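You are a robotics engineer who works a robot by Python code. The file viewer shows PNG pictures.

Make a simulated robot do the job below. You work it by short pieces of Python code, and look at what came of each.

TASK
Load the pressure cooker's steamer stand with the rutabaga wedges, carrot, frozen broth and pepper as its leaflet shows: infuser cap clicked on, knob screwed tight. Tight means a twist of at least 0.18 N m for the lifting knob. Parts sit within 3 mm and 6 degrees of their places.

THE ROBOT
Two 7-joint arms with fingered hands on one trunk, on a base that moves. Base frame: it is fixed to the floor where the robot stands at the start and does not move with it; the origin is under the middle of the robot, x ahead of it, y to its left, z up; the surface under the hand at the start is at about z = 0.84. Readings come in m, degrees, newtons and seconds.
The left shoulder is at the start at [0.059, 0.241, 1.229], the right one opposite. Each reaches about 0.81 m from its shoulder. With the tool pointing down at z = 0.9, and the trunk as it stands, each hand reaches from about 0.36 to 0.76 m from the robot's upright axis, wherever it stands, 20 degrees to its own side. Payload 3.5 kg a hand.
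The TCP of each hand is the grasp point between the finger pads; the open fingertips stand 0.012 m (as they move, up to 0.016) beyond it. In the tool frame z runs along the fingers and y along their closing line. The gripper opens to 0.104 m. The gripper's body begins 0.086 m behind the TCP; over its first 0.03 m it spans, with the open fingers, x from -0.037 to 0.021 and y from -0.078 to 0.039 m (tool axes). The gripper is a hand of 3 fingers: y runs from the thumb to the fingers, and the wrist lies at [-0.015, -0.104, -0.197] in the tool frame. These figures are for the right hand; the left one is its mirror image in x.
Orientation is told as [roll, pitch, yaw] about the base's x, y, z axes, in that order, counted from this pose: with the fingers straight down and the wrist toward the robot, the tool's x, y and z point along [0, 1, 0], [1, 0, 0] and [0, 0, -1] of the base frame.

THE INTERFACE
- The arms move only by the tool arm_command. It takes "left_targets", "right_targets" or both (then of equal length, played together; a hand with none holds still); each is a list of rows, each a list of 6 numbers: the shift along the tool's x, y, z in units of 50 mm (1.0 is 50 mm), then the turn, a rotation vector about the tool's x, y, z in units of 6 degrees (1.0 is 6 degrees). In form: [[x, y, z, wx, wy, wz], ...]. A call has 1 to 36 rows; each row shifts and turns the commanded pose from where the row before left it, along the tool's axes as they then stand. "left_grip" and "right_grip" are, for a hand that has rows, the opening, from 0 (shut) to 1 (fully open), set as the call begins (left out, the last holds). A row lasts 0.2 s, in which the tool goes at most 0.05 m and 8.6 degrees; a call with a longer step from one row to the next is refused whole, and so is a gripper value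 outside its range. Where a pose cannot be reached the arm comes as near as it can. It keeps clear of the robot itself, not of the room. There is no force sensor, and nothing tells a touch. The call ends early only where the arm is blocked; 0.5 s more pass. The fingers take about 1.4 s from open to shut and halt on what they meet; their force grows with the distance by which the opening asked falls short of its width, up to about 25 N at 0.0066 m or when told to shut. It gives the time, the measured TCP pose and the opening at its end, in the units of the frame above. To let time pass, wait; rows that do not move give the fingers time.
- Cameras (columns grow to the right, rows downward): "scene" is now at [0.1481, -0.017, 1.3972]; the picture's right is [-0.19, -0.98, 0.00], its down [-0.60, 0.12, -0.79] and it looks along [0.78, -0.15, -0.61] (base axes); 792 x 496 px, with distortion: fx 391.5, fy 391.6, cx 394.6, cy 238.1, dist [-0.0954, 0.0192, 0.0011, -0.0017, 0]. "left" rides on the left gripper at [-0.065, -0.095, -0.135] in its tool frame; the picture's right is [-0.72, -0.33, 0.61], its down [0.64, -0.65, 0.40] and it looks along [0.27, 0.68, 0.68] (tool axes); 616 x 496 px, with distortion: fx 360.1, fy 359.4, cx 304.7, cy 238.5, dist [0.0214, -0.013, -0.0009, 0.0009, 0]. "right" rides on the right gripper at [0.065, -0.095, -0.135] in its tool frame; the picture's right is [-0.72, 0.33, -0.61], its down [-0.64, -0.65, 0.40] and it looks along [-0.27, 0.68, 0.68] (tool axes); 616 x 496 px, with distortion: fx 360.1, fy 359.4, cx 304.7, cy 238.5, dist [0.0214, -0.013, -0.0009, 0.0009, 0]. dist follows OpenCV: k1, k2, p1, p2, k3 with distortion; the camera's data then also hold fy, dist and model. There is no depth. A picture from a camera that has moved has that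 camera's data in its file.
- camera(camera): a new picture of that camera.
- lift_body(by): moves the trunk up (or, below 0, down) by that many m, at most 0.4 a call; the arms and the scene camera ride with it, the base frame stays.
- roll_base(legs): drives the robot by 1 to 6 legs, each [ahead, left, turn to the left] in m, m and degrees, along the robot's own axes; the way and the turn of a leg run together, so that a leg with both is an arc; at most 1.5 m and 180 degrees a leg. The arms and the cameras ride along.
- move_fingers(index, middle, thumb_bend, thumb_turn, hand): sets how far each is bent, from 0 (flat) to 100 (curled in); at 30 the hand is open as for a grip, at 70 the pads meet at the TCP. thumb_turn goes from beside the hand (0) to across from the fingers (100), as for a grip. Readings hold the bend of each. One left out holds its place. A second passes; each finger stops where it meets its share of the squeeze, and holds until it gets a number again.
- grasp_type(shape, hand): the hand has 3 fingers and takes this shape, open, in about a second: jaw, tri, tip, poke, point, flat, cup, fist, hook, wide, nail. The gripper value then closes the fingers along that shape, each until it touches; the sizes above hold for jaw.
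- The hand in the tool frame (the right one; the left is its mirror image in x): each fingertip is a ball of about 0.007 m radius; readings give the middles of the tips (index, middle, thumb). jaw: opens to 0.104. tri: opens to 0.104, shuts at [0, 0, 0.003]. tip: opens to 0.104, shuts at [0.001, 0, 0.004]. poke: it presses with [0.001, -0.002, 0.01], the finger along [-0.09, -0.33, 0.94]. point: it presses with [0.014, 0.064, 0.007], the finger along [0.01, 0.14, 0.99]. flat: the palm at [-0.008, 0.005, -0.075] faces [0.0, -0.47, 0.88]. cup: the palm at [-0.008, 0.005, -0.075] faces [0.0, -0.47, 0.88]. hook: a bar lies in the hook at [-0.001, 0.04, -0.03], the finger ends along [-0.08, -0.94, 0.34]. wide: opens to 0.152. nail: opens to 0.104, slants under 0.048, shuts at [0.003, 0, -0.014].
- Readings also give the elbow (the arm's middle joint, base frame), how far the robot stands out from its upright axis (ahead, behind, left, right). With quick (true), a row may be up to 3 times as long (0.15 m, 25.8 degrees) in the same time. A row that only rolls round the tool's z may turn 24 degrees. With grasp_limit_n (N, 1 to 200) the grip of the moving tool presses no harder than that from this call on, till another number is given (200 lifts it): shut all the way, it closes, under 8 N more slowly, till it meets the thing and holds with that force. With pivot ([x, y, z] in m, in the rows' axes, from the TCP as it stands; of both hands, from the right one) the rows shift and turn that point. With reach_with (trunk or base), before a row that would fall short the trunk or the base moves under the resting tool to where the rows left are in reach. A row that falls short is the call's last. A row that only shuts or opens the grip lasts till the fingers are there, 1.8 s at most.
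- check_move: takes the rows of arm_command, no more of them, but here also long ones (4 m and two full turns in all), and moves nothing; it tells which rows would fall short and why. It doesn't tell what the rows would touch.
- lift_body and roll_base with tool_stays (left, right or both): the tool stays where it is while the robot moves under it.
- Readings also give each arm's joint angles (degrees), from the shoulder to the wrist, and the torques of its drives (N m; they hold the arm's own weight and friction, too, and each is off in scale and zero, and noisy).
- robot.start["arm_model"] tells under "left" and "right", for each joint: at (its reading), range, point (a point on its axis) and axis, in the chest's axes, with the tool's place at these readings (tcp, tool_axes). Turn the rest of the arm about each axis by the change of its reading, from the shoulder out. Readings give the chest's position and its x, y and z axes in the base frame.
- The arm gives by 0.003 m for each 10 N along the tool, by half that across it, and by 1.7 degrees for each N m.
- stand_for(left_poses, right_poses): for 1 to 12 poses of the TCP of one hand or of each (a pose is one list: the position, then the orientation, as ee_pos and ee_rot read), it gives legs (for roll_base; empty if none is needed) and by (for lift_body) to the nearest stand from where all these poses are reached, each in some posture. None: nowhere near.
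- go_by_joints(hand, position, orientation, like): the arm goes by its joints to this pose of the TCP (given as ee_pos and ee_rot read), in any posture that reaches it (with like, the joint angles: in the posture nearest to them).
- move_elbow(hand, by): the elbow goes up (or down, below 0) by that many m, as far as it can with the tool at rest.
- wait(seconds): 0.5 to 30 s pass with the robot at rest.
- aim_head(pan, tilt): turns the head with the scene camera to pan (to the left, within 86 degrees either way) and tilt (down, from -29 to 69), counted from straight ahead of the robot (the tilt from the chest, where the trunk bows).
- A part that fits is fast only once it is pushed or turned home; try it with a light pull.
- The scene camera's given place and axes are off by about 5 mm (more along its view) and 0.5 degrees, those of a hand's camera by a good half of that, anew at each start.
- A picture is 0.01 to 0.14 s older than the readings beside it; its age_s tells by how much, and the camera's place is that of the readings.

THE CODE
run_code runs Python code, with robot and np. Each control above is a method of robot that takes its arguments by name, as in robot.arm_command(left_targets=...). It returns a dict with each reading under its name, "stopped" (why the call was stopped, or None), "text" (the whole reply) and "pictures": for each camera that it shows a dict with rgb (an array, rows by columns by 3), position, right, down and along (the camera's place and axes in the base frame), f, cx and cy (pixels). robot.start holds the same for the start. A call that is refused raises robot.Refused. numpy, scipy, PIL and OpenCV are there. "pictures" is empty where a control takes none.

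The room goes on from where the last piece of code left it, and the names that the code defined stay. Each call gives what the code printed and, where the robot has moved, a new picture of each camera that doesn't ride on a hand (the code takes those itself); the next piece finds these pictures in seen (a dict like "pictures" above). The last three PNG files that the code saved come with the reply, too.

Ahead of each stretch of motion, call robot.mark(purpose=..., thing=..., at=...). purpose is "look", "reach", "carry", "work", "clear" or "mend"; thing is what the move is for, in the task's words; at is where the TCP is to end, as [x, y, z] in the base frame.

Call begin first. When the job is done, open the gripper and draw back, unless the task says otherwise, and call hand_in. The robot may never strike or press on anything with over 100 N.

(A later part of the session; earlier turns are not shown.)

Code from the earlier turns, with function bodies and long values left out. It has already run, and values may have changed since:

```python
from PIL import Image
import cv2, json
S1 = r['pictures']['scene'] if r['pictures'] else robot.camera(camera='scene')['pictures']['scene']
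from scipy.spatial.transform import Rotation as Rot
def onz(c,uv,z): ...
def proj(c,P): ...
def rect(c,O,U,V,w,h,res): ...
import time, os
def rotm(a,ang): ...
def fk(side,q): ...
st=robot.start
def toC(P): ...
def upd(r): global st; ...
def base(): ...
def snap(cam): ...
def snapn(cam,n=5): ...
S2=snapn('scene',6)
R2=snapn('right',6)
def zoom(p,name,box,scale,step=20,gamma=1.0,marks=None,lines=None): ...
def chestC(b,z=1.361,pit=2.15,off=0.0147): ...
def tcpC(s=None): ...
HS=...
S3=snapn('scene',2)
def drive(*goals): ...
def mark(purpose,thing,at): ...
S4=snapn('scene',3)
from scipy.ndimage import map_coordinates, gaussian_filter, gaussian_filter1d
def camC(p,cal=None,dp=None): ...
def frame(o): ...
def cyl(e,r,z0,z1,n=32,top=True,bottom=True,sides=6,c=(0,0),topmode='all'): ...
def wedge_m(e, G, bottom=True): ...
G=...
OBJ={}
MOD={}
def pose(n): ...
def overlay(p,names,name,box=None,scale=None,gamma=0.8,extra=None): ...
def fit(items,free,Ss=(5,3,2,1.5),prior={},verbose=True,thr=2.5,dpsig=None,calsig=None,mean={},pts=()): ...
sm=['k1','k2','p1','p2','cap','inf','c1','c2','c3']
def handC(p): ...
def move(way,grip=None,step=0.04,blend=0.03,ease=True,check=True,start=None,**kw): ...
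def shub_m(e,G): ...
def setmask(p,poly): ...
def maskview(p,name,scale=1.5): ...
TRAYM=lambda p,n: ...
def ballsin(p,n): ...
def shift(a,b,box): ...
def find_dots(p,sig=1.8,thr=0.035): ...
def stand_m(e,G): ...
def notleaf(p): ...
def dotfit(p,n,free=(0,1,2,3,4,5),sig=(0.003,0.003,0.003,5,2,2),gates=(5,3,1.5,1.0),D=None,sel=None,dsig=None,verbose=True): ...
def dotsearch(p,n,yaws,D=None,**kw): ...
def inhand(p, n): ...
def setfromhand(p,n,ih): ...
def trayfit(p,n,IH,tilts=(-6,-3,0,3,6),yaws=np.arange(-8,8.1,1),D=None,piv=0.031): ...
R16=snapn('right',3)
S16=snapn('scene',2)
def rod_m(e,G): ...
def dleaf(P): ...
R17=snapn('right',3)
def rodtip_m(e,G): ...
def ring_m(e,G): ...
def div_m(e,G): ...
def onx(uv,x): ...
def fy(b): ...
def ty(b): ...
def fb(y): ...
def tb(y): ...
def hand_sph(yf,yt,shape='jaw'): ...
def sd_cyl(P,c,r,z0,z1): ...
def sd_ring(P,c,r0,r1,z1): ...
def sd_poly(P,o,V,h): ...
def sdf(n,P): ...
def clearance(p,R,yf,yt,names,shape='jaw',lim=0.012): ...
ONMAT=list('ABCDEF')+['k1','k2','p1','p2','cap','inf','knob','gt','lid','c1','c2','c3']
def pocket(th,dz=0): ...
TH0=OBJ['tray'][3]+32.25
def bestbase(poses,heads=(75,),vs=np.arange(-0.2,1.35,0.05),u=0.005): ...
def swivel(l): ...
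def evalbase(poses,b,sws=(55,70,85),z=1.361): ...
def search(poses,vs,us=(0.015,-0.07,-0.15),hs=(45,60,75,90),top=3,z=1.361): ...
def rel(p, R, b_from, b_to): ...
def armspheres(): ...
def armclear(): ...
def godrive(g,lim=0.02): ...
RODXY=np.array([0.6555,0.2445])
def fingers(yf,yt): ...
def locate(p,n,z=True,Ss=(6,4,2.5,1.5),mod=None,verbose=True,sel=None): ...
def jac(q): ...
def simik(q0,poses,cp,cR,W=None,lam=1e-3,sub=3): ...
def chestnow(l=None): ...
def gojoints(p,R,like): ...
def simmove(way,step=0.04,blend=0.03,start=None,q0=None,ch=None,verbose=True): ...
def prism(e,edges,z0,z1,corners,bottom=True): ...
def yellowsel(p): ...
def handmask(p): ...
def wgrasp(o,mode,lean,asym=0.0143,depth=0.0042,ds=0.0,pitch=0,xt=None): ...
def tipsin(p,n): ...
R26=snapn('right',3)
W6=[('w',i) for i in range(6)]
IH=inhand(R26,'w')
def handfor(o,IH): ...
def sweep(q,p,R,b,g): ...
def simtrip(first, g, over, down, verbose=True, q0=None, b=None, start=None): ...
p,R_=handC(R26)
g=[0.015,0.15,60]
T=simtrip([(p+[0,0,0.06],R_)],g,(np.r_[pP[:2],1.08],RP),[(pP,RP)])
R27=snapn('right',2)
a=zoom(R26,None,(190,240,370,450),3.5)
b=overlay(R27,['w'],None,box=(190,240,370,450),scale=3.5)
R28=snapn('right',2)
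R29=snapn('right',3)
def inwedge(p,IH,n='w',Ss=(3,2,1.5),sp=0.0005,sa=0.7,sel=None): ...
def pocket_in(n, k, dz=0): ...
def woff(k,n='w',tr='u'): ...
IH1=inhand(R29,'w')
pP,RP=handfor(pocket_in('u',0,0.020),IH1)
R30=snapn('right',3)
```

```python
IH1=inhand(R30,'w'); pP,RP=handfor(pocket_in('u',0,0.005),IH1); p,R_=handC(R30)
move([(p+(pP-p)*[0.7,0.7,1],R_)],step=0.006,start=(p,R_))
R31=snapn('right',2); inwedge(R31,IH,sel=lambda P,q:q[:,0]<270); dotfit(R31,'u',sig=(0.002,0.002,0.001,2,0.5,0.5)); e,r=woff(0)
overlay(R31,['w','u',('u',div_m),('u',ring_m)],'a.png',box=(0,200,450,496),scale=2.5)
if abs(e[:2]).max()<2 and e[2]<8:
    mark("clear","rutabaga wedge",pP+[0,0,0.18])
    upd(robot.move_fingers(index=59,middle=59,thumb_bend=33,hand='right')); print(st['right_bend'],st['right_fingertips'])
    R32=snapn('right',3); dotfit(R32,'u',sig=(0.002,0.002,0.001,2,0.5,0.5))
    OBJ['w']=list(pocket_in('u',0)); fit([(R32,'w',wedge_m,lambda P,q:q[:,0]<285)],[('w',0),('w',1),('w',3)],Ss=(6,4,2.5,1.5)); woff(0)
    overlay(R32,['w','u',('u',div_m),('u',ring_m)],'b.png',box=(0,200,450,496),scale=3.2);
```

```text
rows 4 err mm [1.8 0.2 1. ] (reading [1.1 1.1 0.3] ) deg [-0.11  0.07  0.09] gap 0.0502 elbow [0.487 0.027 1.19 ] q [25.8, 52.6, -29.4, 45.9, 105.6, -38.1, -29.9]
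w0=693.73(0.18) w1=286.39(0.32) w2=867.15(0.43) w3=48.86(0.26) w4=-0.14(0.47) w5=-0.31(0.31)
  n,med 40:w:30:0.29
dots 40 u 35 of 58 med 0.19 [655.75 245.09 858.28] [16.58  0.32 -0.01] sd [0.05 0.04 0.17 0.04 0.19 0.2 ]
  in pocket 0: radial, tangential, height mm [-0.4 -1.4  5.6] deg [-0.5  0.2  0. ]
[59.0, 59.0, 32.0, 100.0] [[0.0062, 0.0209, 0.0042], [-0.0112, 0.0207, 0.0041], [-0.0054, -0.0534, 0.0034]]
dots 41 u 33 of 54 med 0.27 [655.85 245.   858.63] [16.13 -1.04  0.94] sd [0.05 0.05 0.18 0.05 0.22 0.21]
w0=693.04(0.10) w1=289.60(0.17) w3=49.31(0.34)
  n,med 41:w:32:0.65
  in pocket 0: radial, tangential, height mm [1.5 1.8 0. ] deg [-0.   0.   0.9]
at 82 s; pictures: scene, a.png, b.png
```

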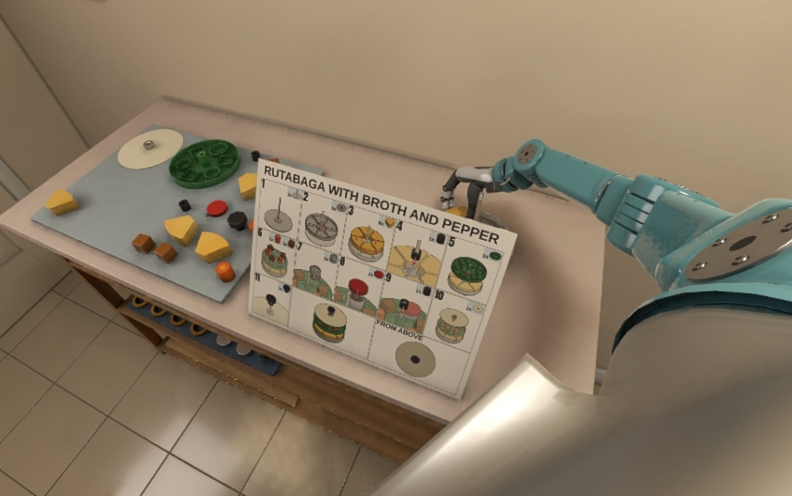

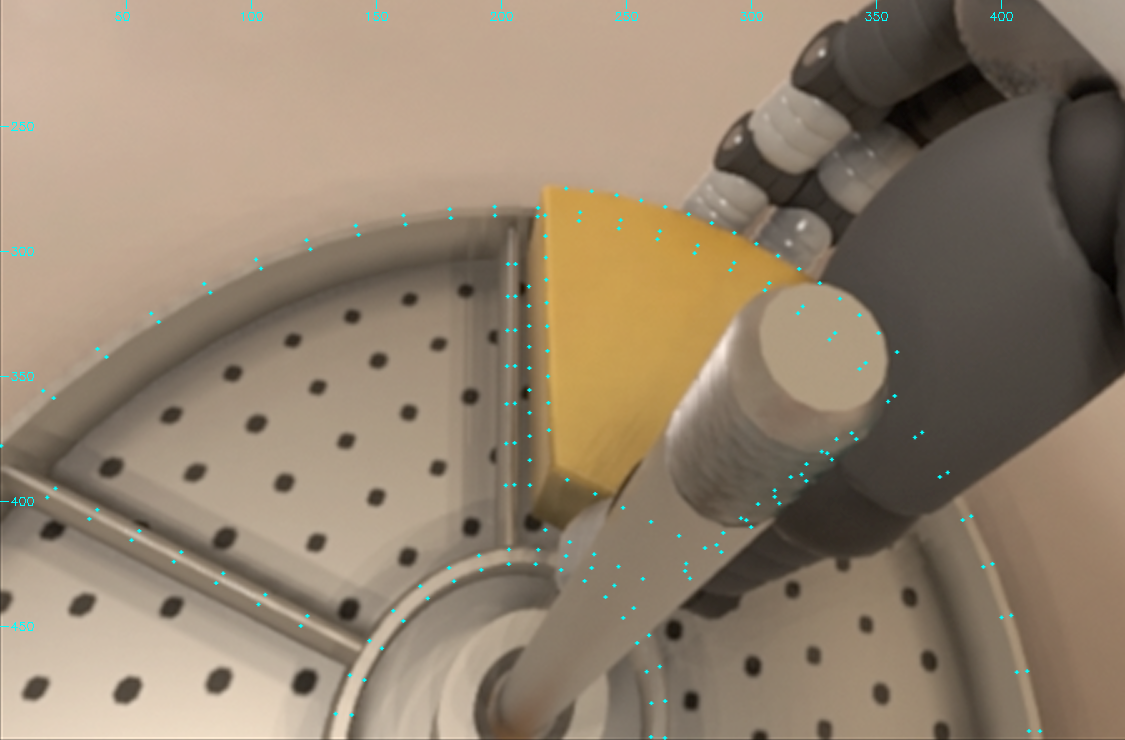

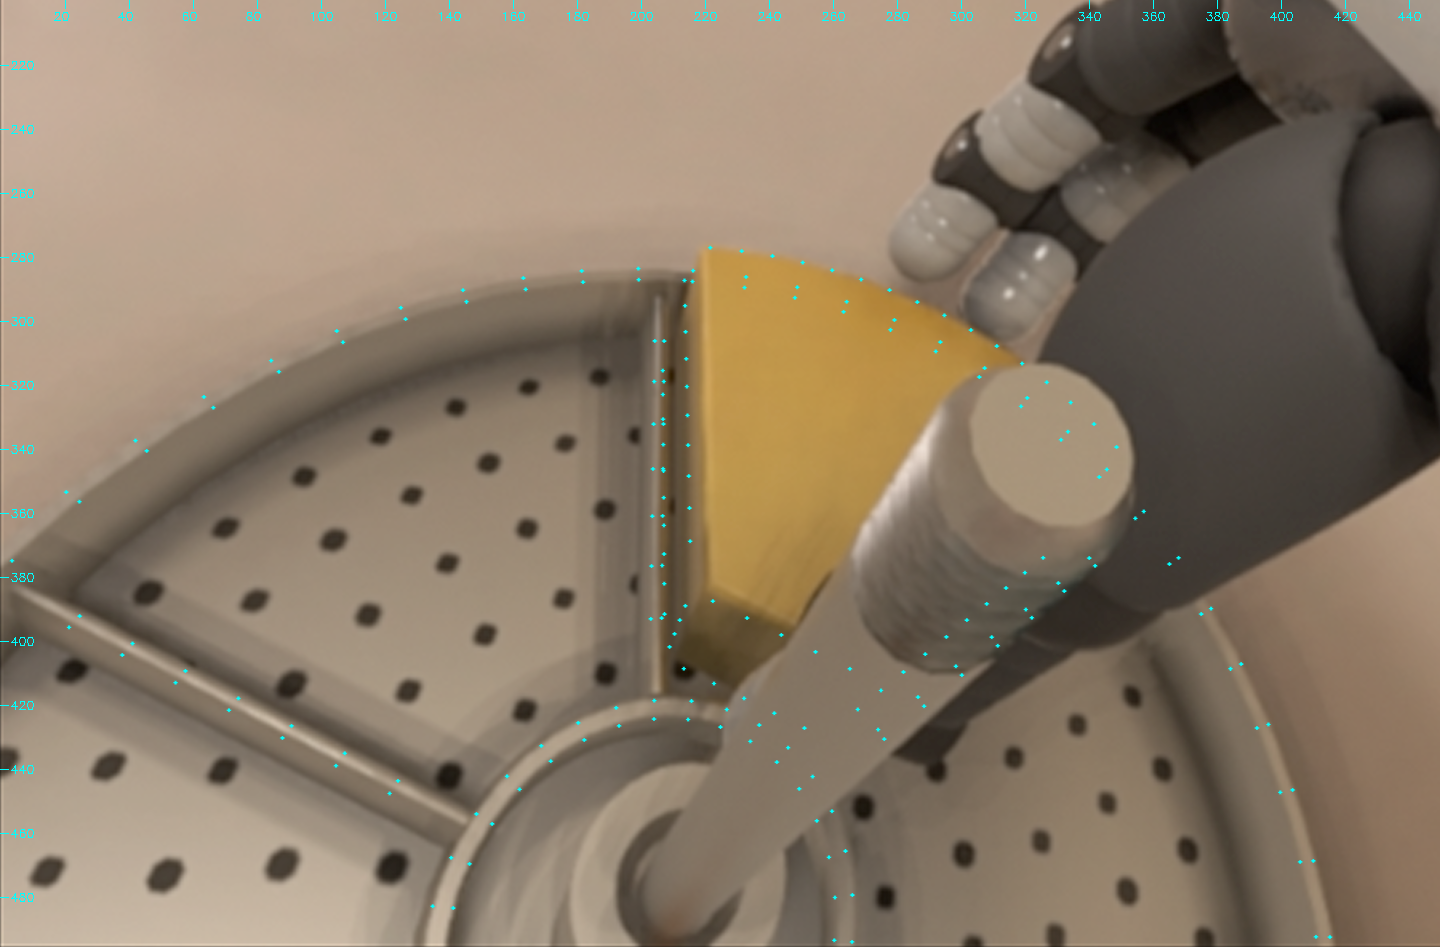

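```python
def chroma(p,lum=0.25):
    q=dict(p); rgb=gaussian_filter(p['rgb'].astype(np.float32),(0.6,0.6,0)); s=rgb.sum(2)+30
    q['limg']=np.stack([(rgb[...,0]-rgb[...,2])/s*500,(rgb[...,0]-rgb[...,1])/s*300,np.sqrt(rgb.mean(2)+10)*16*lum],-1); q['mask']=handmask(p).copy(); q['dp']=p.setdefault('dp',np.zeros(6)); q['id']='%sc'%p['id']
    # hide the rod
    if p['cam']=='right':
        c=camC(p); t=pose('u')[:3]
        for z in np.arange(0.90,1.011,0.002):
            P=np.r_[t[:2],z]; d=(P-c['position'])@c['along']
            if 0.02<d and np.linalg.norm(P-c['position'])<0.3:
                u=proj(c,P)
                if abs(u).max()<2000: cv2.circle(q['mask'],(int(u[0]),int(u[1])),int(0.0055*360/d)+3,1,-1)
    return q
OBJ['w']=list(pocket_in('u',0)); OBJ['w'][0]+=0.002; OBJ['w'][1]+=0.001
Q=chroma(R32)
fit([(Q,'w')],[('w',0),('w',1),('w',3)],Ss=(5,3,2,1.5)); woff(0)
a=overlay(R32,['w'],None,box=(190,260,330,430),scale=5)
fit([(Q,'w')],W6,Ss=(3,2,1.5),prior={('w',2):0.003,('w',4):3,('w',5):3}); woff(0)
b=overlay(R32,['w'],None,box=(190,260,330,430),scale=5); Image.fromarray(np.hstack([a,b])).save('a.png')
Image.fromarray(np.clip(Q['limg'][200:,100:400,0]*1.5,0,255).astype(np.uint8)).resize((900,888)).save('b.png')
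```

```text
w0=694.31(0.08) w1=288.89(0.16) w3=48.92(0.24)
  n,med 41c:w:33:0.21
  in pocket 0: radial, tangential, height mm [1.8 0.4 0. ] deg [-0.   0.   0.5]
w0=693.49(0.23) w1=287.33(0.53) w2=862.35(0.81) w3=48.69(0.24) w4=-3.05(0.82) w5=1.91(0.30)
  n,med 41c:w:38:0.21
  in pocket 0: radial, tangential, height mm [ 0.  -0.   2.1] deg [-0.6  2.1  0.3]
at 82 s; pictures: a.png, b.png
```

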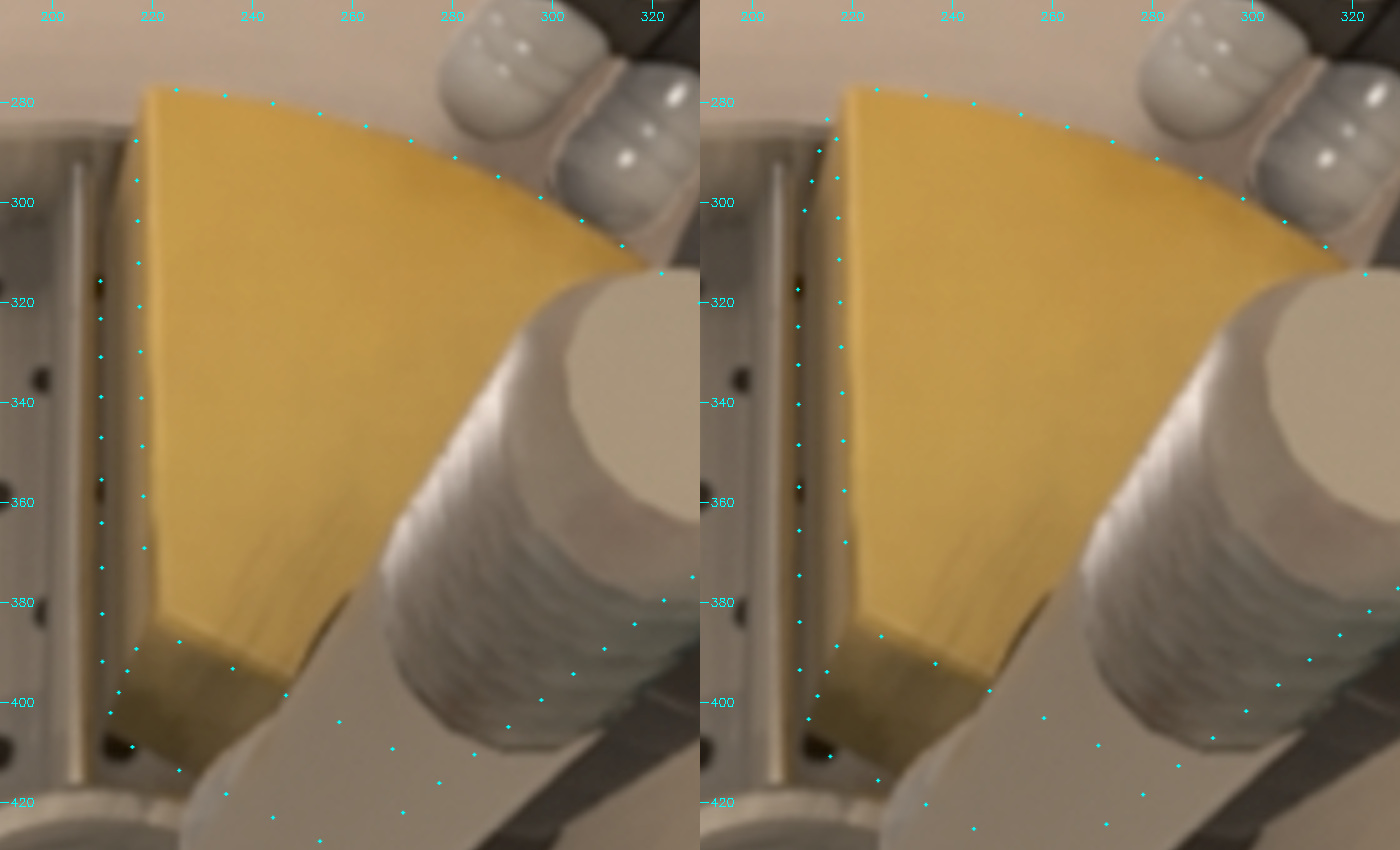

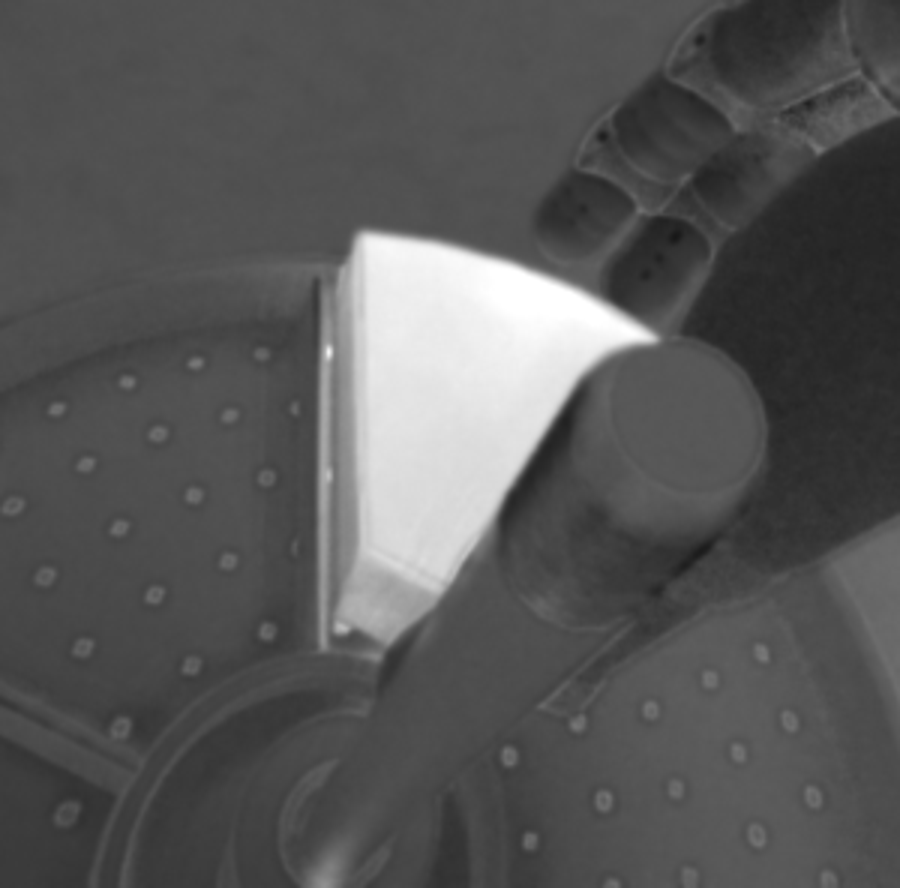

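```python
OBJ['B']=list(pocket_in('u',0)); ONMAT.remove('B')
def score(T):
    Q=np.r_[T['a']['Q'],T['c']['Q']]
    s=min(T['m']/20,T['leaf']/0.03,T['wall']/0.04,T['rod']/0.025,1.2)-(5 if T['err']>0.002 else 0)-max(0,T['dq']-22)*0.03-max(0,T['q'][1]-75)*0.03-max(0,T['q2']-88)*0.03-max(0,38-T['q'][3])*0.04
    return s+0.1*min(T['m']/40,1)+0.15*min(T['leaf']/0.07,1)-0.0006*np.abs(np.diff(Q,axis=0)).sum()
def opt(first,target,cands,zts,q0=None,b=None,start=None,top=4,down=None):
    b=base() if b is None else b; start=start or tcpC(); out=[]; p,R=target
    for g in cands:
        e=evalbase([(p,R)],g,sws=(30,50,70,90,110))
        if e is None or e[0]>0.566 or e[1]<12: continue
        for zt in zts:
            T=simtrip(first,g,(np.r_[p[:2],zt],R),down or [(p,R)],verbose=False,q0=q0,b=b,start=start); T['g']=list(g); T['zt']=zt
            T['s']=score(T)-0.001*abs(g[2]-b[2])-0.05*np.hypot(g[0]-b[0],g[1]-b[1]); out.append(T)
    out.sort(key=lambda T:-T['s'])
    for T in out[:top]: print('%.2f g %s zt %.2f m %d leaf %.3f wall %.3f rod %.3f err %.4f q2 %d dq %d q'%(T['s'],np.round(T['g'],3),T['zt'],T['m'],T['leaf'],T['wall'],T['rod'],T['err'],T['q2'],T['dq']),T['q'].round(0))
    return out
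import itertools
pF,RF,yf,yt=wgrasp(pose('F'),'T',-28,asym=0.016)
p,R_=handC(R32); t0=time.time()
first=[(p+[0,0,0.17],R_)]
C1=opt(first,(pF,RF),list(itertools.product((0.015,-0.08,-0.17),(0.8,0.9,1.0,1.1,1.2),(15,30,45,60))),(1.18,),start=(p,R_)); print(time.time()-t0)
pP,RP,_,_=wgrasp(pocket(TH0+60,0.006),'T',-28,asym=0.016)
for T in C1[:2]:
    print('from',T['g']); opt([(pF+[0,0,0.12],RF)],(pP,RP),list(itertools.product((0.015,-0.05),(-0.1,0,0.1,0.2),(30,45,60,75))),(1.18,),q0=T['q'],b=np.array(T['g']),start=(pF,RF),top=3)
```

```text
1.05 g [-0.17  1.2  15.  ] zt 1.18 m 32 leaf 0.065 wall 0.094 rod 0.161 err 0.0000 q2 78 dq 11 q [ 36.  48. -51.  53.  15. -44.  41.]
0.87 g [-0.08  1.2  15.  ] zt 1.18 m 30 leaf 0.051 wall 0.136 rod 0.133 err 0.0000 q2 92 dq 11 q [ 17.  62. -47.  82.   9. -53.  58.]
0.80 g [-0.17  1.1  15.  ] zt 1.18 m 20 leaf 0.065 wall 0.136 rod 0.154 err 0.0000 q2 77 dq 13 q [ 39.  43. -58.  62.  10. -57.  50.]
0.76 g [-0.17  1.1  30.  ] zt 1.18 m 33 leaf 0.044 wall 0.129 rod 0.132 err 0.0000 q2 96 dq 13 q [ 16.  63. -46.  78.  13. -59.  65.]
9.382845163345337
from [-0.17, 1.2, 15]
0.46 g [ 0.015  0.    60.   ] zt 1.18 m 47 leaf 0.020 wall 0.233 rod 0.142 err 0.0000 q2 68 dq 8 q [ 41.  43. -57.  61.  70. -24. -53.]
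0.46 g [ 0.015  0.1   45.   ] zt 1.18 m 43 leaf 0.020 wall 0.237 rod 0.142 err 0.0000 q2 67 dq 8 q [ 43.  37. -57.  61.  77. -28. -69.]
0.44 g [ 0.015 -0.1   75.   ] zt 1.18 m 51 leaf 0.020 wall 0.195 rod 0.142 err 0.0000 q2 71 dq 9 q [ 39.  49. -54.  55.  71. -20. -46.]
from [-0.08, 1.2, 15]
0.42 g [ 0.015  0.    60.   ] zt 1.18 m 35 leaf 0.020 wall 0.209 rod 0.142 err 0.0000 q2 78 dq 9 q [ 38.  42. -50.  61.  68. -26. -55.]
0.42 g [ 0.015 -0.1   75.   ] zt 1.18 m 39 leaf 0.020 wall 0.160 rod 0.142 err 0.0000 q2 79 dq 12 q [ 36.  47. -46.  55.  68. -23. -48.]
0.41 g [ 0.015  0.1   45.   ] zt 1.18 m 32 leaf 0.020 wall 0.237 rod 0.142 err 0.0000 q2 78 dq 8 q [ 40.  36. -52.  61.  74. -31. -70.]
at 82 s; pictures: none, as the robot has not moved
```

```python
def swing(p,R,deg,c=None,n=8):
    c=np.r_[(pose('u')[:2] if c is None else c),0]; return [(c+rotm([0,0,1],np.radians(deg*t))@(p-c),rotm([0,0,1],np.radians(deg*t))@R) for t in np.arange(1,n+1)/n]
pF,RF,yf,yt=wgrasp(pose('F'),'T',22,asym=0.016)
print(clearance(pF,RF,0.026,-0.054,[k for k in ONMAT if k!='F']+['leaf']))
C1=opt(first,(pF,RF),list(itertools.product((-0.08,-0.15,-0.22),(0.4,0.5,0.6,0.7,0.8),(30,45,60,75))),(1.18,),start=(p,R_))
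pP,RP,_,_=wgrasp(pocket(TH0-60,0.006),'T',22,asym=0.016)
for T in C1[:2]:
    print('from',T['g']); opt([(pF+[0,0,0.12],RF)],(pP,RP),list(itertools.product((0.015,),(0,0.05,0.1,0.15,0.2),(45,52,60,68,75))),(1.18,),q0=T['q'],b=np.array(T['g']),start=(pF,RF),top=3,down=[(pP,RP)]+swing(pP,RP,60))
```

```text
[(4.8, 'index', 'knob'), (4.8, 'middle', 'knob')]
1.06 g [-0.22  0.8  30.  ] zt 1.18 m 40 leaf 0.053 wall 0.136 rod 0.213 err 0.0000 q2 76 dq 17 q [ 31.  44. -47.  68.  26. -34.  76.]
1.02 g [-0.22  0.7  30.  ] zt 1.18 m 33 leaf 0.052 wall 0.136 rod 0.236 err 0.0000 q2 75 dq 15 q [ 40.  30. -52.  59.  18. -38.  82.]
1.02 g [-0.22  0.7  45.  ] zt 1.18 m 34 leaf 0.043 wall 0.136 rod 0.164 err 0.0000 q2 82 dq 19 q [ 22.  51. -44.  78.  14. -41. 100.]
1.02 g [-0.22  0.5  60.  ] zt 1.18 m 25 leaf 0.048 wall 0.136 rod 0.181 err 0.0000 q2 79 dq 17 q [ 32.  43. -47.  65.  11. -49. 108.]
from [-0.22, 0.8, 30]
0.39 g [ 0.015  0.15  52.   ] zt 1.18 m 32 leaf 0.031 wall 0.111 rod 0.137 err 0.0000 q2 75 dq 27 q [ 44.  44. -51.  34. 114. -38. -35.]
0.06 g [ 0.015  0.2   45.   ] zt 1.18 m 21 leaf 0.036 wall 0.111 rod 0.137 err 0.0000 q2 70 dq 26 q [ 49.  37. -49.  24. 111. -45. -44.]
-0.25 g [ 0.015  0.05  60.   ] zt 1.18 m 21 leaf 0.027 wall 0.111 rod 0.138 err 0.0000 q2 70 dq 27 q [ 48.  39. -47.  24. 109. -38. -34.]
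from [-0.22, 0.7, 30]
-0.77 g [ 0.015  0.15  52.   ] zt 1.18 m 32 leaf -0.001 wall 0.111 rod 0.135 err 0.0001 q2 75 dq 27 q [ 44.  44. -52.  34. 115. -38. -35.]
-0.82 g [ 0.015  0.2   45.   ] zt 1.18 m 21 leaf 0.009 wall 0.111 rod 0.135 err 0.0001 q2 70 dq 26 q [ 50.  37. -50.  24. 112. -45. -44.]
-1.08 g [ 0.015  0.1   52.   ] zt 1.18 m 12 leaf 0.012 wall 0.111 rod 0.136 err 0.0017 q2 64 dq 25 q [ 53.  31. -44.  15. 106. -42. -42.]
at 82 s; pictures: none, as the robot has not moved
```

```python
def knob_m(e,G):
    out=cyl(e,G['n_r'],G['n_z'],G['n_h'],32,sides=2,topmode='far'); return out
G.update(n_r=0.0205,n_z=0.02,n_h=0.032,i_r=0.0185,i_h=0.033); MOD['knob']=knob_m; OBJ['inf'][:2]=[0.5775,0.7045]
for p_ in(R16,R17): p_['dp']=np.zeros(6)
far=lambda P,q:P[:,2]>0.875
fit([(S2,'knob'),(S3,'knob'),(R2,'knob'),(R17,'knob',knob_m,far),(R16,'knob',knob_m,far)],[('knob',0),('knob',1),'n_r','n_z','n_h'],Ss=(3,2,1.5))
fit([(S2,'k1'),(S3,'k1'),(R2,'k1'),(R17,'k1'),(R16,'k1'),(S2,'k2'),(S3,'k2'),(S2,'p1'),(S3,'p1'),(R16,'p1'),(R17,'p1'),(S2,'p2'),(S3,'p2'),(R2,'p2'),(S2,'cap'),(S3,'cap'),(R2,'cap'),(R17,'cap'),(S2,'c1'),(S3,'c1'),(S2,'c2'),(S3,'c2'),(S2,'c3'),(S3,'c3'),(R2,'c3'),(R17,'inf'),(R16,'inf'),(R2,'inf'),(S3,'inf')],[(n,i) for n in sm for i in(0,1)]+[(n,3) for n in('c1','c2','c3')]+['k_r','k_h','p_r','p_h','cap_r','cap_h','i_r','i_h','c_a','c_h'],Ss=(2,1.5),verbose=2,thr=1.2)
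overlay(R17,['knob','inf','k1','cap','p1'],'a.png',box=(20,70,150,175),scale=9,gamma=0.6); overlay(R2,['knob','inf','k1','cap'],'b.png',box=(10,195,160,340),scale=7,gamma=0.6)
zoom(S16,'c.png',(210,130,290,215),11,gamma=0.6);
```

```text
knob0=515.44(0.19) knob1=734.05(0.17) n_r=19.23(0.16) n_z=16.52(0.82) n_h=33.03(0.32)
  n,med 3:knob:34:0.20 6:knob:35:0.28 4:knob:34:0.39 24:knob:17:0.40 22:knob:15:0.28
k10=516.47(0.15) k11=683.65(0.14) k20=395.21(0.25) k21=676.65(0.18) p10=517.05(0.21) p11=894.57(0.27) p20=734.24(0.30) p21=843.16(0.21) cap0=540.22(0.18) cap1=817.74(0.19) inf0=578.54(0.23) inf1=705.46(0.24) c10=386.60(0.24) c11=894.87(0.24) c20=386.52(0.25) c21=829.69(0.22) c30=710.18(0.34) c31=770.41(0.19) c13=3.97(1.22) c23=-5.64(1.26) c33=31.43(0.93) k_r=14.65(0.10) k_h=30.60(0.44) p_r=10.04(0.13) p_h=20.04(0.33) cap_r=22.70(0.15) cap_h=11.38(0.43) i_r=18.08(0.19) i_h=31.67(0.40) c_a=28.78(0.17) c_h=28.02(0.41)
at 82 s; pictures: a.png, b.png, c.png
```

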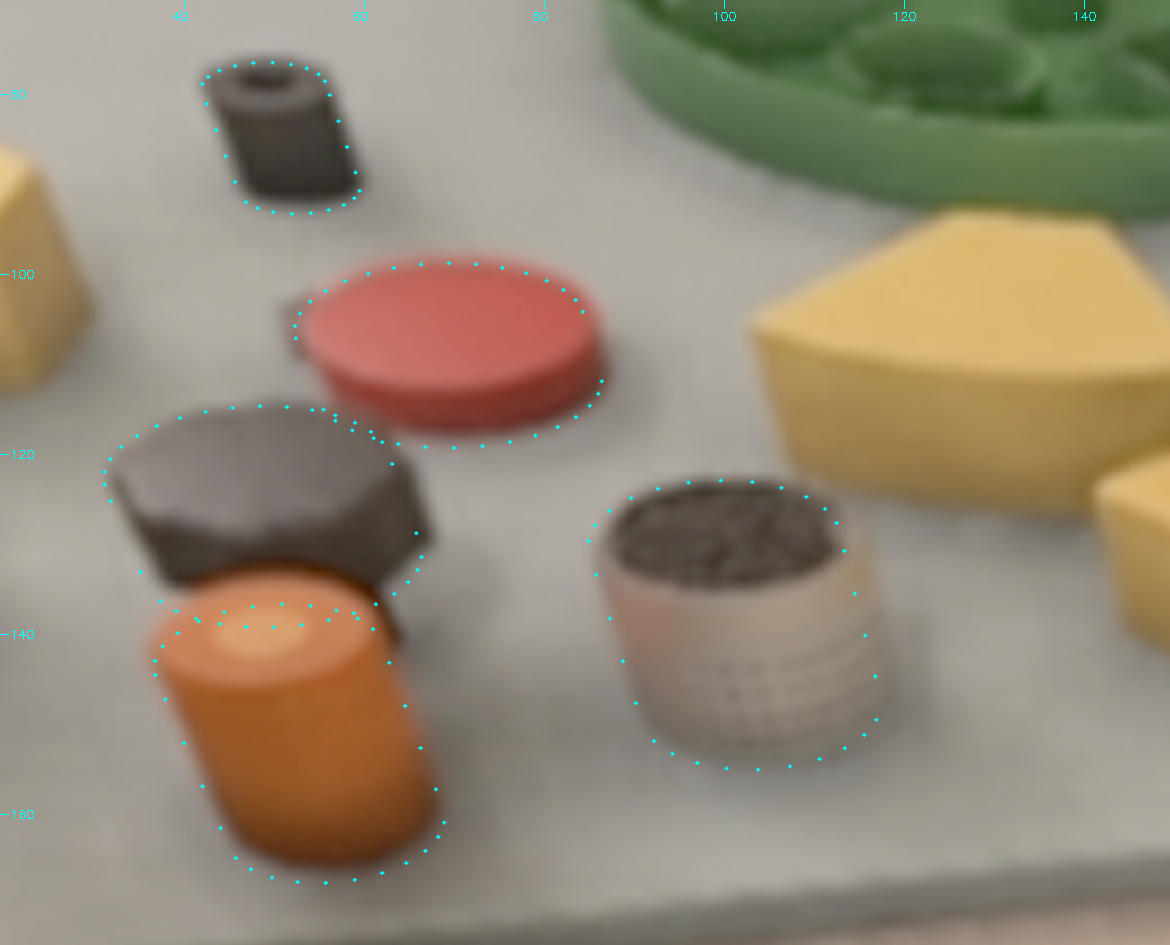

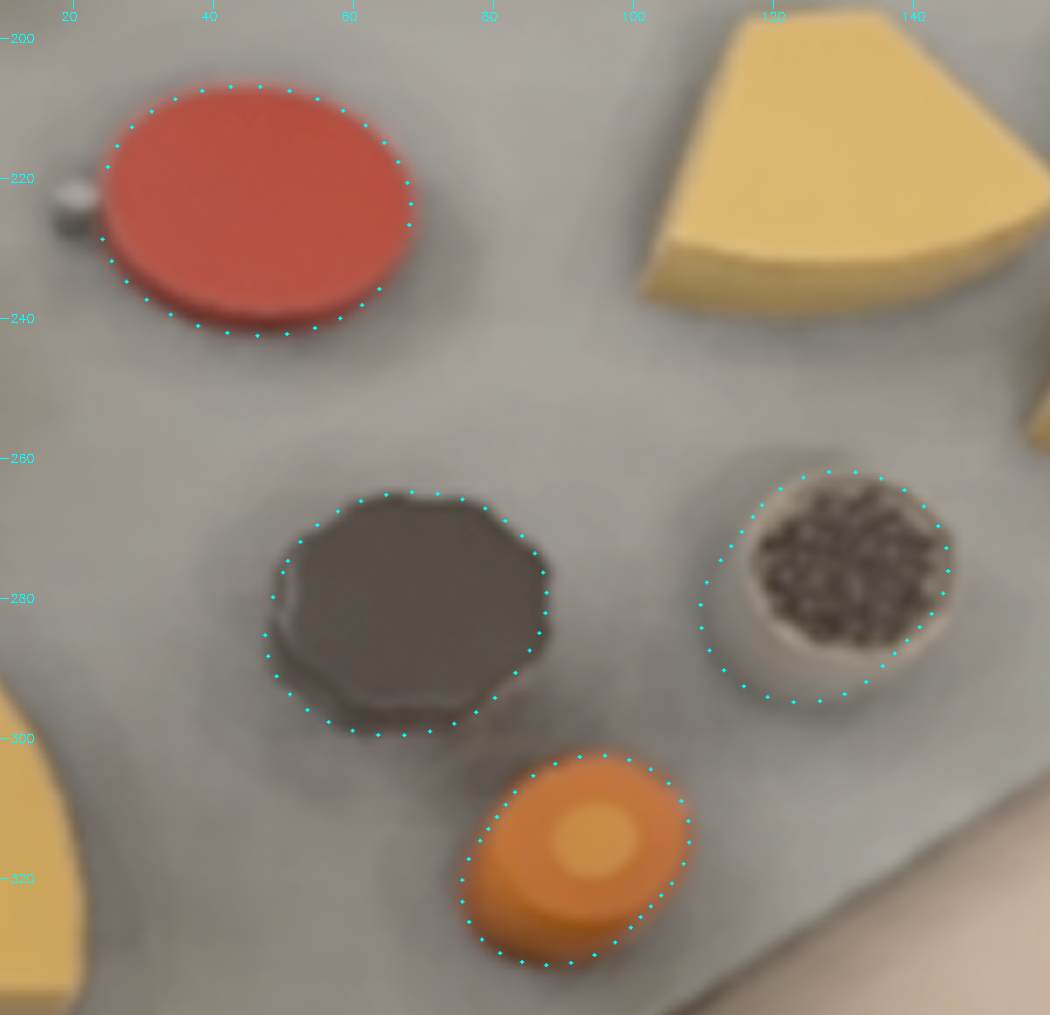

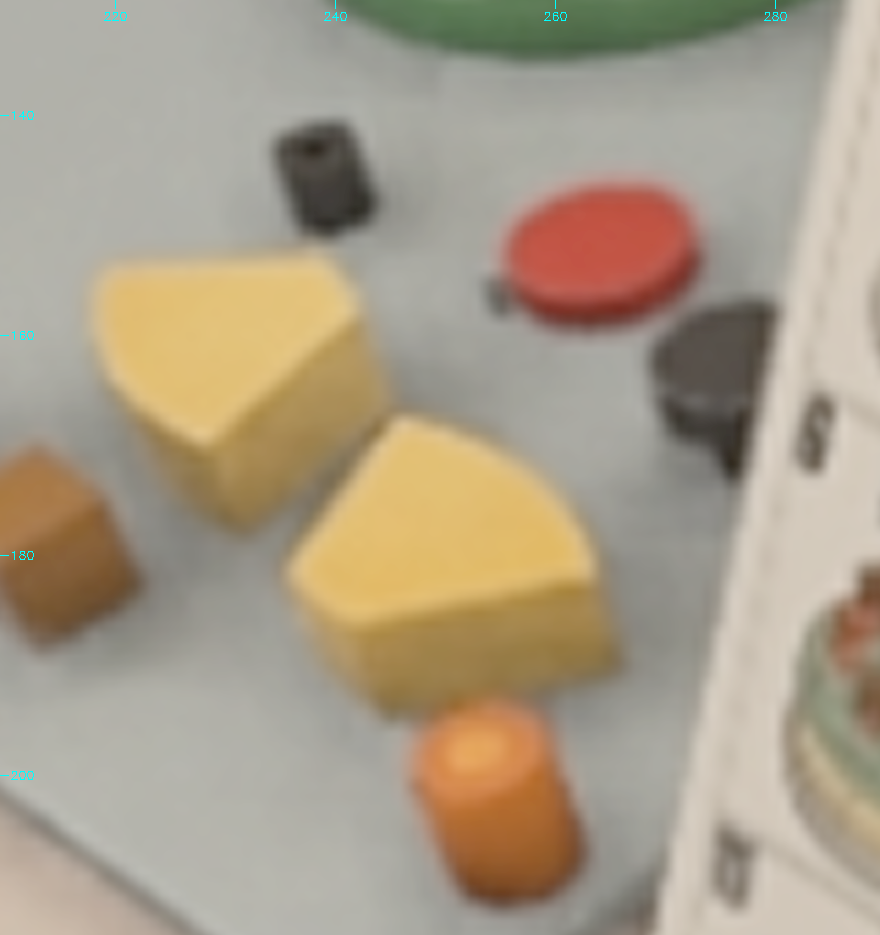

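```python
def sdf(n,P,_old=sdf):
    if n=='knob': o=pose(n); return sd_cyl(P,o,0.0202,0,o[2]+0.033)
    return _old(n,P)
pA,RA,yf,yt=wgrasp(pose('A'),'T',22,asym=0.016)
p,R_=handC(R32); first=[(p+[0,0,0.17],R_)]
C1=opt(first,(pA,RA),list(itertools.product((-0.08,-0.15,-0.22),(0.8,0.9,1.0,1.1,1.2),(30,45,60))),(1.18,),start=(p,R_))
for T in C1[:2]:
    print('from',T['g']); opt([(pA+[0,0,0.06],RA)],(pP,RP),list(itertools.product((0.015,),(0.05,0.1,0.15,0.2),(52,60,68))),(1.08,1.18),q0=T['q'],b=np.array(T['g']),start=(pA,RA),top=3,down=[(pP,RP)]+swing(pP,RP,60))
```

```text
0.99 g [-0.22  1.2  30.  ] zt 1.18 m 31 leaf 0.055 wall 0.136 rod 0.236 err 0.0000 q2 77 dq 18 q [ 31.  40. -50.  75.  14. -43.  91.]
0.99 g [-0.22  1.1  45.  ] zt 1.18 m 25 leaf 0.061 wall 0.136 rod 0.194 err 0.0000 q2 80 dq 21 q [ 26.  46. -48.  81.   8. -51. 107.]
0.96 g [-0.22  1.   60.  ] zt 1.18 m 22 leaf 0.073 wall 0.136 rod 0.152 err 0.0000 q2 85 dq 19 q [ 22.  51. -46.  82.   8. -56. 119.]
0.92 g [-0.22  1.1  30.  ] zt 1.18 m 26 leaf 0.038 wall 0.136 rod 0.226 err 0.0000 q2 75 dq 16 q [ 41.  25. -56.  62.  10. -46.  94.]
from [-0.22, 1.2, 30]
0.63 g [ 0.015  0.15  52.   ] zt 1.08 m 32 leaf 0.046 wall 0.111 rod 0.053 err 0.0001 q2 72 dq 26 q [ 44.  44. -51.  34. 113. -39. -35.]
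0.57 g [ 0.015  0.15  52.   ] zt 1.18 m 32 leaf 0.048 wall 0.111 rod 0.140 err 0.0000 q2 75 dq 27 q [ 44.  44. -51.  34. 114. -38. -35.]
0.57 g [ 0.015  0.1   60.   ] zt 1.08 m 38 leaf 0.051 wall 0.111 rod 0.053 err 0.0000 q2 79 dq 33 q [ 39.  51. -51.  41. 116. -33. -29.]
from [-0.22, 1.1, 45]
0.64 g [ 0.015  0.15  52.   ] zt 1.08 m 32 leaf 0.046 wall 0.111 rod 0.052 err 0.0001 q2 72 dq 27 q [ 44.  44. -52.  34. 114. -38. -35.]
0.58 g [ 0.015  0.15  52.   ] zt 1.18 m 32 leaf 0.048 wall 0.111 rod 0.140 err 0.0000 q2 75 dq 27 q [ 44.  44. -52.  34. 114. -38. -35.]
0.57 g [ 0.015  0.1   60.   ] zt 1.08 m 38 leaf 0.051 wall 0.111 rod 0.053 err 0.0000 q2 79 dq 34 q [ 39.  51. -52.  41. 117. -33. -29.]
at 82 s; pictures: none, as the robot has not moved
```

```python
print(onz(camC(S4),[(45,410),(15,365),(0,365),(0,428),(140,255)],0.0))
print(onz(camC(S16),[(0,495),(0,300),(200,495)],0.0))
l=snap('left'); zoom(l,'a.png',(0,0,616,496),1.6,step=50); print(toC(st['left_ee_pos']),toC(st['left_elbow']))
ims=[rect(camC(q),[1.0,2.3,0],[0,-1,0],[-1,0,0],3.0,2.4,0.005) for q in(S1,S4,S16,l)]
for im in ims:
    for u in np.arange(-1.0,1.01,0.5): cv2.line(im,(0,int((1-u)/0.005)),(600,int((1-u)/0.005)),(0,255,255),1); cv2.putText(im,'u%.1f'%u,(2,int((1-u)/0.005)-2),0,0.4,(0,255,255))
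    for v in np.arange(-0.5,2.1,0.5): cv2.putText(im,'v%.1f'%v,(int((2.3-v)/0.005)-10,12),0,0.4,(0,255,255))
Image.fromarray(np.vstack([np.hstack(ims[:2]),np.hstack(ims[2:])])).save('b.png')
```

```text
[[-0.8961  1.8245  0.    ]
 [-0.8966  2.0592  0.    ]
 [-0.9411  2.1059  0.    ]
 [-1.0553  1.8994  0.    ]
 [-0.2794  2.0462  0.    ]]
[[-0.6563  1.1821  0.    ]
 [-0.3497  2.0599  0.    ]
 [-0.202   0.6358  0.    ]]
[-0.2452  0.6609  1.112 ] [-0.4109  0.3526  1.1735]
at 82 s; pictures: a.png, b.png
```

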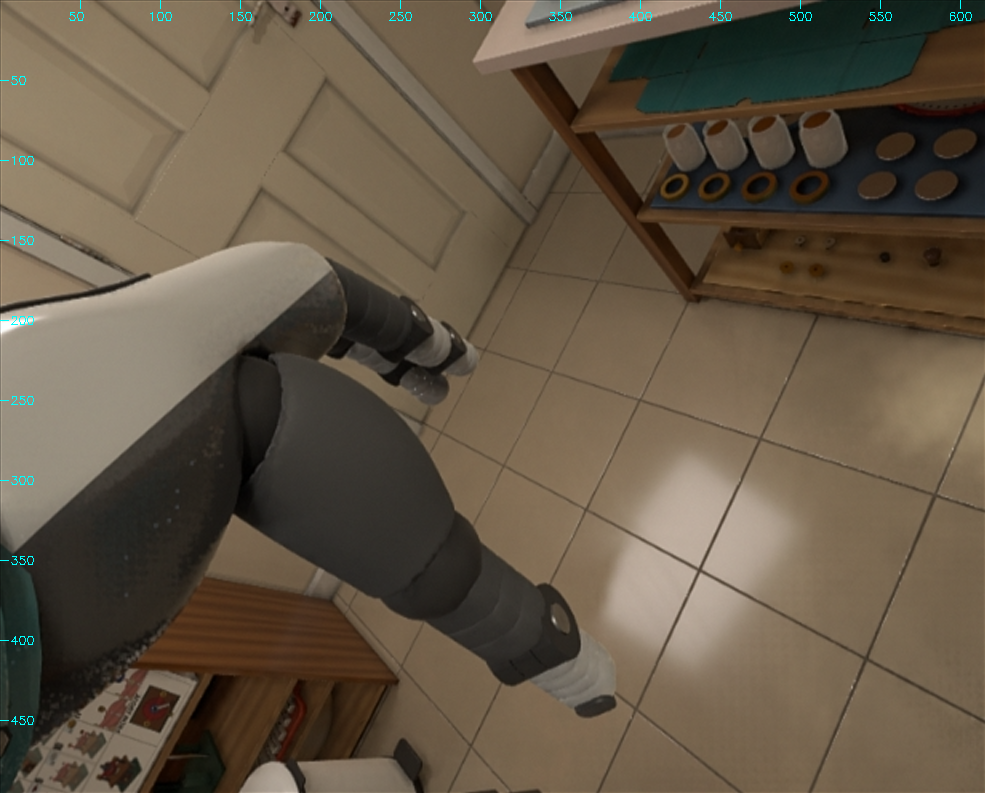

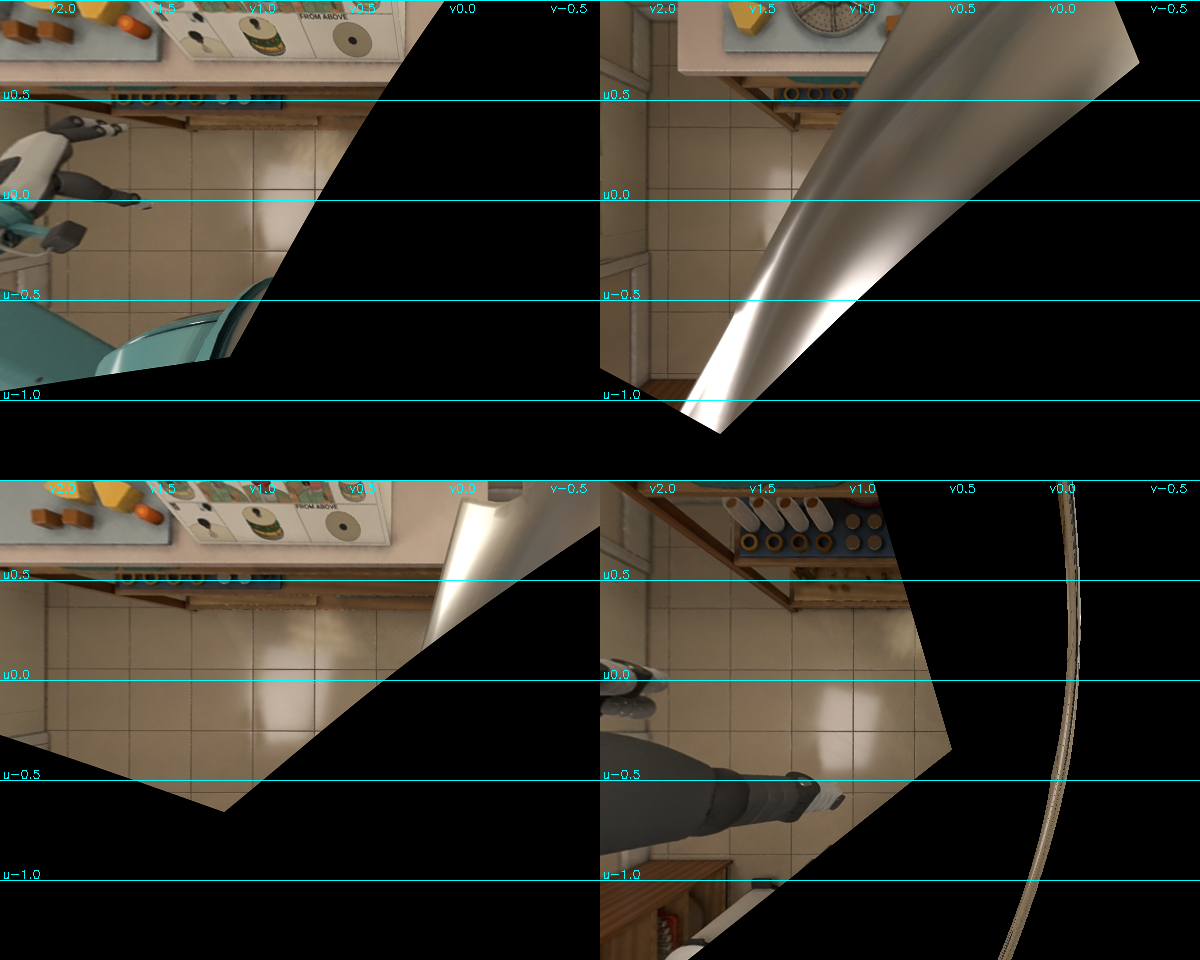

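```python
def basepath(b,g,n=40):
    b=np.array(b,float); g=np.array(g,float); dth=np.radians(g[2]-b[2]); d=g[:2]-b[:2]
    if abs(dth)<1e-3: return [b*(1-t)+g*t for t in np.linspace(0,1,n)]
    V=lambda a:np.array([[np.sin(a),-(1-np.cos(a))],[1-np.cos(a),np.sin(a)]])/dth; w=np.linalg.solve(V(dth),d)
    return [np.r_[b[:2]+V(dth*t)@w,b[2]+np.degrees(dth*t)] for t in np.linspace(0,1,n)]
def _sw(P,r,b,g):
    m=[9,9,9]
    for bb in basepath(b,g):
        Q=np.r_[bb[:2],0]+(P-np.r_[b[:2],0])@rotm([0,0,1],np.radians(bb[2]-b[2])).T
        m=np.minimum(m,[(dleaf(Q)-r).min(),(0.905-Q[:,0]-r).min(),(sd_cyl(Q,RODXY,0.005,0,1.011)-r).min()])
        if bb[0]>0.035 and bb[1]>-0.25: m[0]=-1
    return m
HELD=[0.04]
def sweep(q,p,R,b,g):
    cp,cR=chestC(b); pts=fk('right',q)[2]@cR.T+cp; t=np.linspace(0,1,7)[:,None]
    P=np.r_[[p+R@np.array(c) for c,r in HS],[p],pts[5]*(1-t)+pts[3]*t,pts[3]*(1-t)+pts[1]*t]; r=np.r_[[r for c,r in HS],HELD,[0.055]*6,[0.07]*8]
    return _sw(P,r,np.array(b,float),g)
def godrive(g,lim=0.015):
    m=sweep(st['right_joint angles'],*tcpC(),base(),g); print('sweep clearance leaf, wall, rod',m.round(3)); assert m.min()>lim
    drive(g); print('base',base().round(3))
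g=[-0.22,1.2,30]; T=simtrip(first,g,(np.r_[pA[:2],1.18],RA),[(pA,RA)],start=(p,R_))
move(T['way'],step=0.045,blend=0.05,start=(p,R_)); print(armclear())
mark("reach","rutabaga wedge",pA)
upd(robot.move_fingers(index=55,middle=55,hand='right')); print(st['right_bend'],st['right_fingertips'])
R33=snapn('right',2)
godrive(g)
simmove([(pA+[0,0,0.035],RA)])
```

```text
sim q [ 54.  55. -40. 107.  42. -84.  81.] err 0.0000 margin 31 (j6) leaf 0.073 wall 0.136 q2max 77 dq 18 elb [0.52 0.08 1.26]
sim q [ 31.  40. -50.  75.  14. -43.  91.] err 0.0000 margin 31 (j6) leaf 0.375 wall 0.423 q2max 54 dq 7 elb [0.13 0.92 1.15]
sweep [0.036 0.273 0.245]
rows 11 err mm [-2.4 -5.2  0.6] (reading [-1.6 -4.8 -0.5] ) deg [ 0.54 -0.36  0.05] gap 0.0628 elbow [0.525 0.076 1.258] q [52.7, 55.1, -38.8, 109.9, 41.2, -84.7, 82.2]
(0.047, 0.275)
[55.0, 55.0, 35.0, 100.0] [[0.0061, 0.0264, 0.0042], [-0.0112, 0.0267, 0.0038], [-0.0045, -0.0549, 0.0024]]
sweep clearance leaf, wall, rod [0.035 0.275 0.242]
base [-0.223  1.194 31.1  ]
sim q [ 32.  43. -48.  82.  17. -49.  90.] err 0.0000 margin 30 (j6) leaf 0.373 wall 0.423 q2max 55 dq 6 elb [0.14 0.91 1.16]
at 92 s; pictures: scene
```

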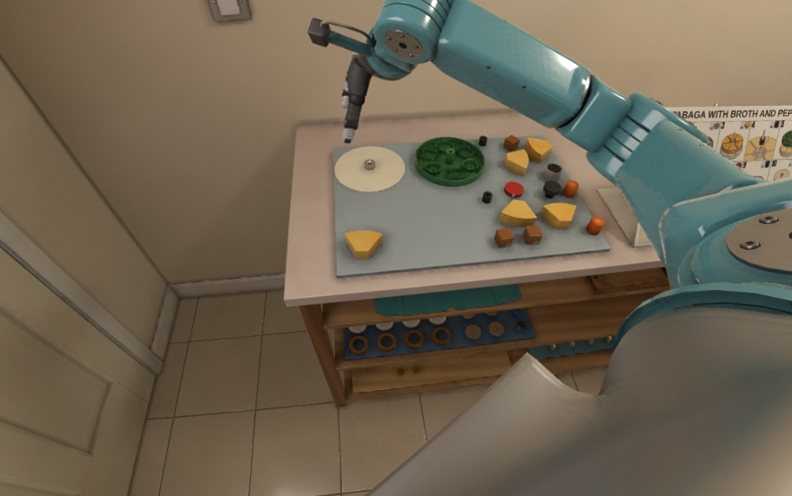

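```python
def approach_wedge(n,mode,lean,asym,limit=None,h=0.035,depth=0.0042):
    pW,RW,_,_=wgrasp(pose(n),mode,lean,asym=asym,depth=depth); kw={} if limit is None else dict(grasp_limit_n=limit)
    move([(pW+[0,0,0.13],RW),(pW+[0,0,h],RW)],step=0.045,**kw)
    P=snapn('right',2); OBJ['w']=list(pose(n))[:4]; MOD['w']=wedge_m; locate(P,'w'); print('  map',pose(n))
    assert np.abs(pose('w')-pose(n)[:4])[:2].max()<0.005
    pW,RW,_,_=wgrasp(pose('w'),mode,lean,asym=asym,depth=depth)
    move([(pW+[0,0,0.014],RW),(pW,RW)],step=0.014,start=handC(P))
    P=snapn('right',2); locate(P,'w',Ss=(4,2.5,1.5)); tipsin(P,'w'); return P
def close_wedge(f,t):
    upd(robot.move_fingers(index=f,middle=f,thumb_bend=t,hand='right')); print(st['right_bend'],st['right_fingertips'],st['right_finger_gap'])
    P=snapn('right',3); z=OBJ['w'][2]; OBJ['w']=list(pose('w'))[:4]+[0,0]
    fit([(P,'w')],W6,Ss=(7,4,2.5,1.5),prior={('w',2):0.0004,('w',4):0.5,('w',5):0.5},mean={('w',2):z}); tipsin(P,'w'); return P
P=approach_wedge('A','T',22,0.0145,limit=16)
P=close_wedge(63,43); IH=inhand(P,'w'); print(IH[0])
overlay(P,['w'],'a.png',box=(150,180,450,480),scale=3);
```

```text
rows 7 err mm [-1.7 -3.5 -1. ] (reading [ 0.2 -2.7 -1.8] ) deg [-0.22  0.07  0.11] gap 0.0678 elbow [0.136 0.903 1.164] q [30.8, 43.6, -46.9, 82.2, 17.0, -48.9, 88.9]
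w0=402.37(0.28) w1=1194.33(0.12) w2=851.16(0.53) w3=-7.94(0.34)
  n,med 44:w:36:0.17
  map [ 0.4034  1.1949  0.8515 -8.3559]
rows 4 err mm [-0.8  1.4  1.7] (reading [0.9 2.1 0.5] ) deg [ 0.31  0.13 -0.25] gap 0.0678 elbow [0.13  0.924 1.148] q [30.0, 39.4, -47.1, 74.5, 14.0, -43.4, 89.1]
w0=401.55(0.30) w1=1194.06(0.08) w2=851.60(0.49) w3=-7.88(0.21)
  n,med 45:w:39:0.18
  tips in part frame [[40.7, 10.3, 25.6], [40.9, -5.9, 19.4], [-40.7, 0.3, 23.5]]
[61.0, 61.0, 44.0, 100.0] [[0.0068, 0.0175, 0.0044], [-0.0103, 0.0182, 0.0044], [-0.0012, -0.047, 0.0031]] 0.0497
w0=402.87(0.36) w1=1194.59(0.11) w2=851.50(0.39) w3=-10.11(0.29) w4=-0.29(0.30) w5=0.11(0.45)
  n,med 46:w:27:0.15
  tips in part frame [[30.1, 11.6, 26.0], [31.3, -4.1, 19.4], [-34.1, 1.6, 24.2]]
[-0.013  -0.0129  0.0243]
at 96 s; pictures: scene, a.png
```

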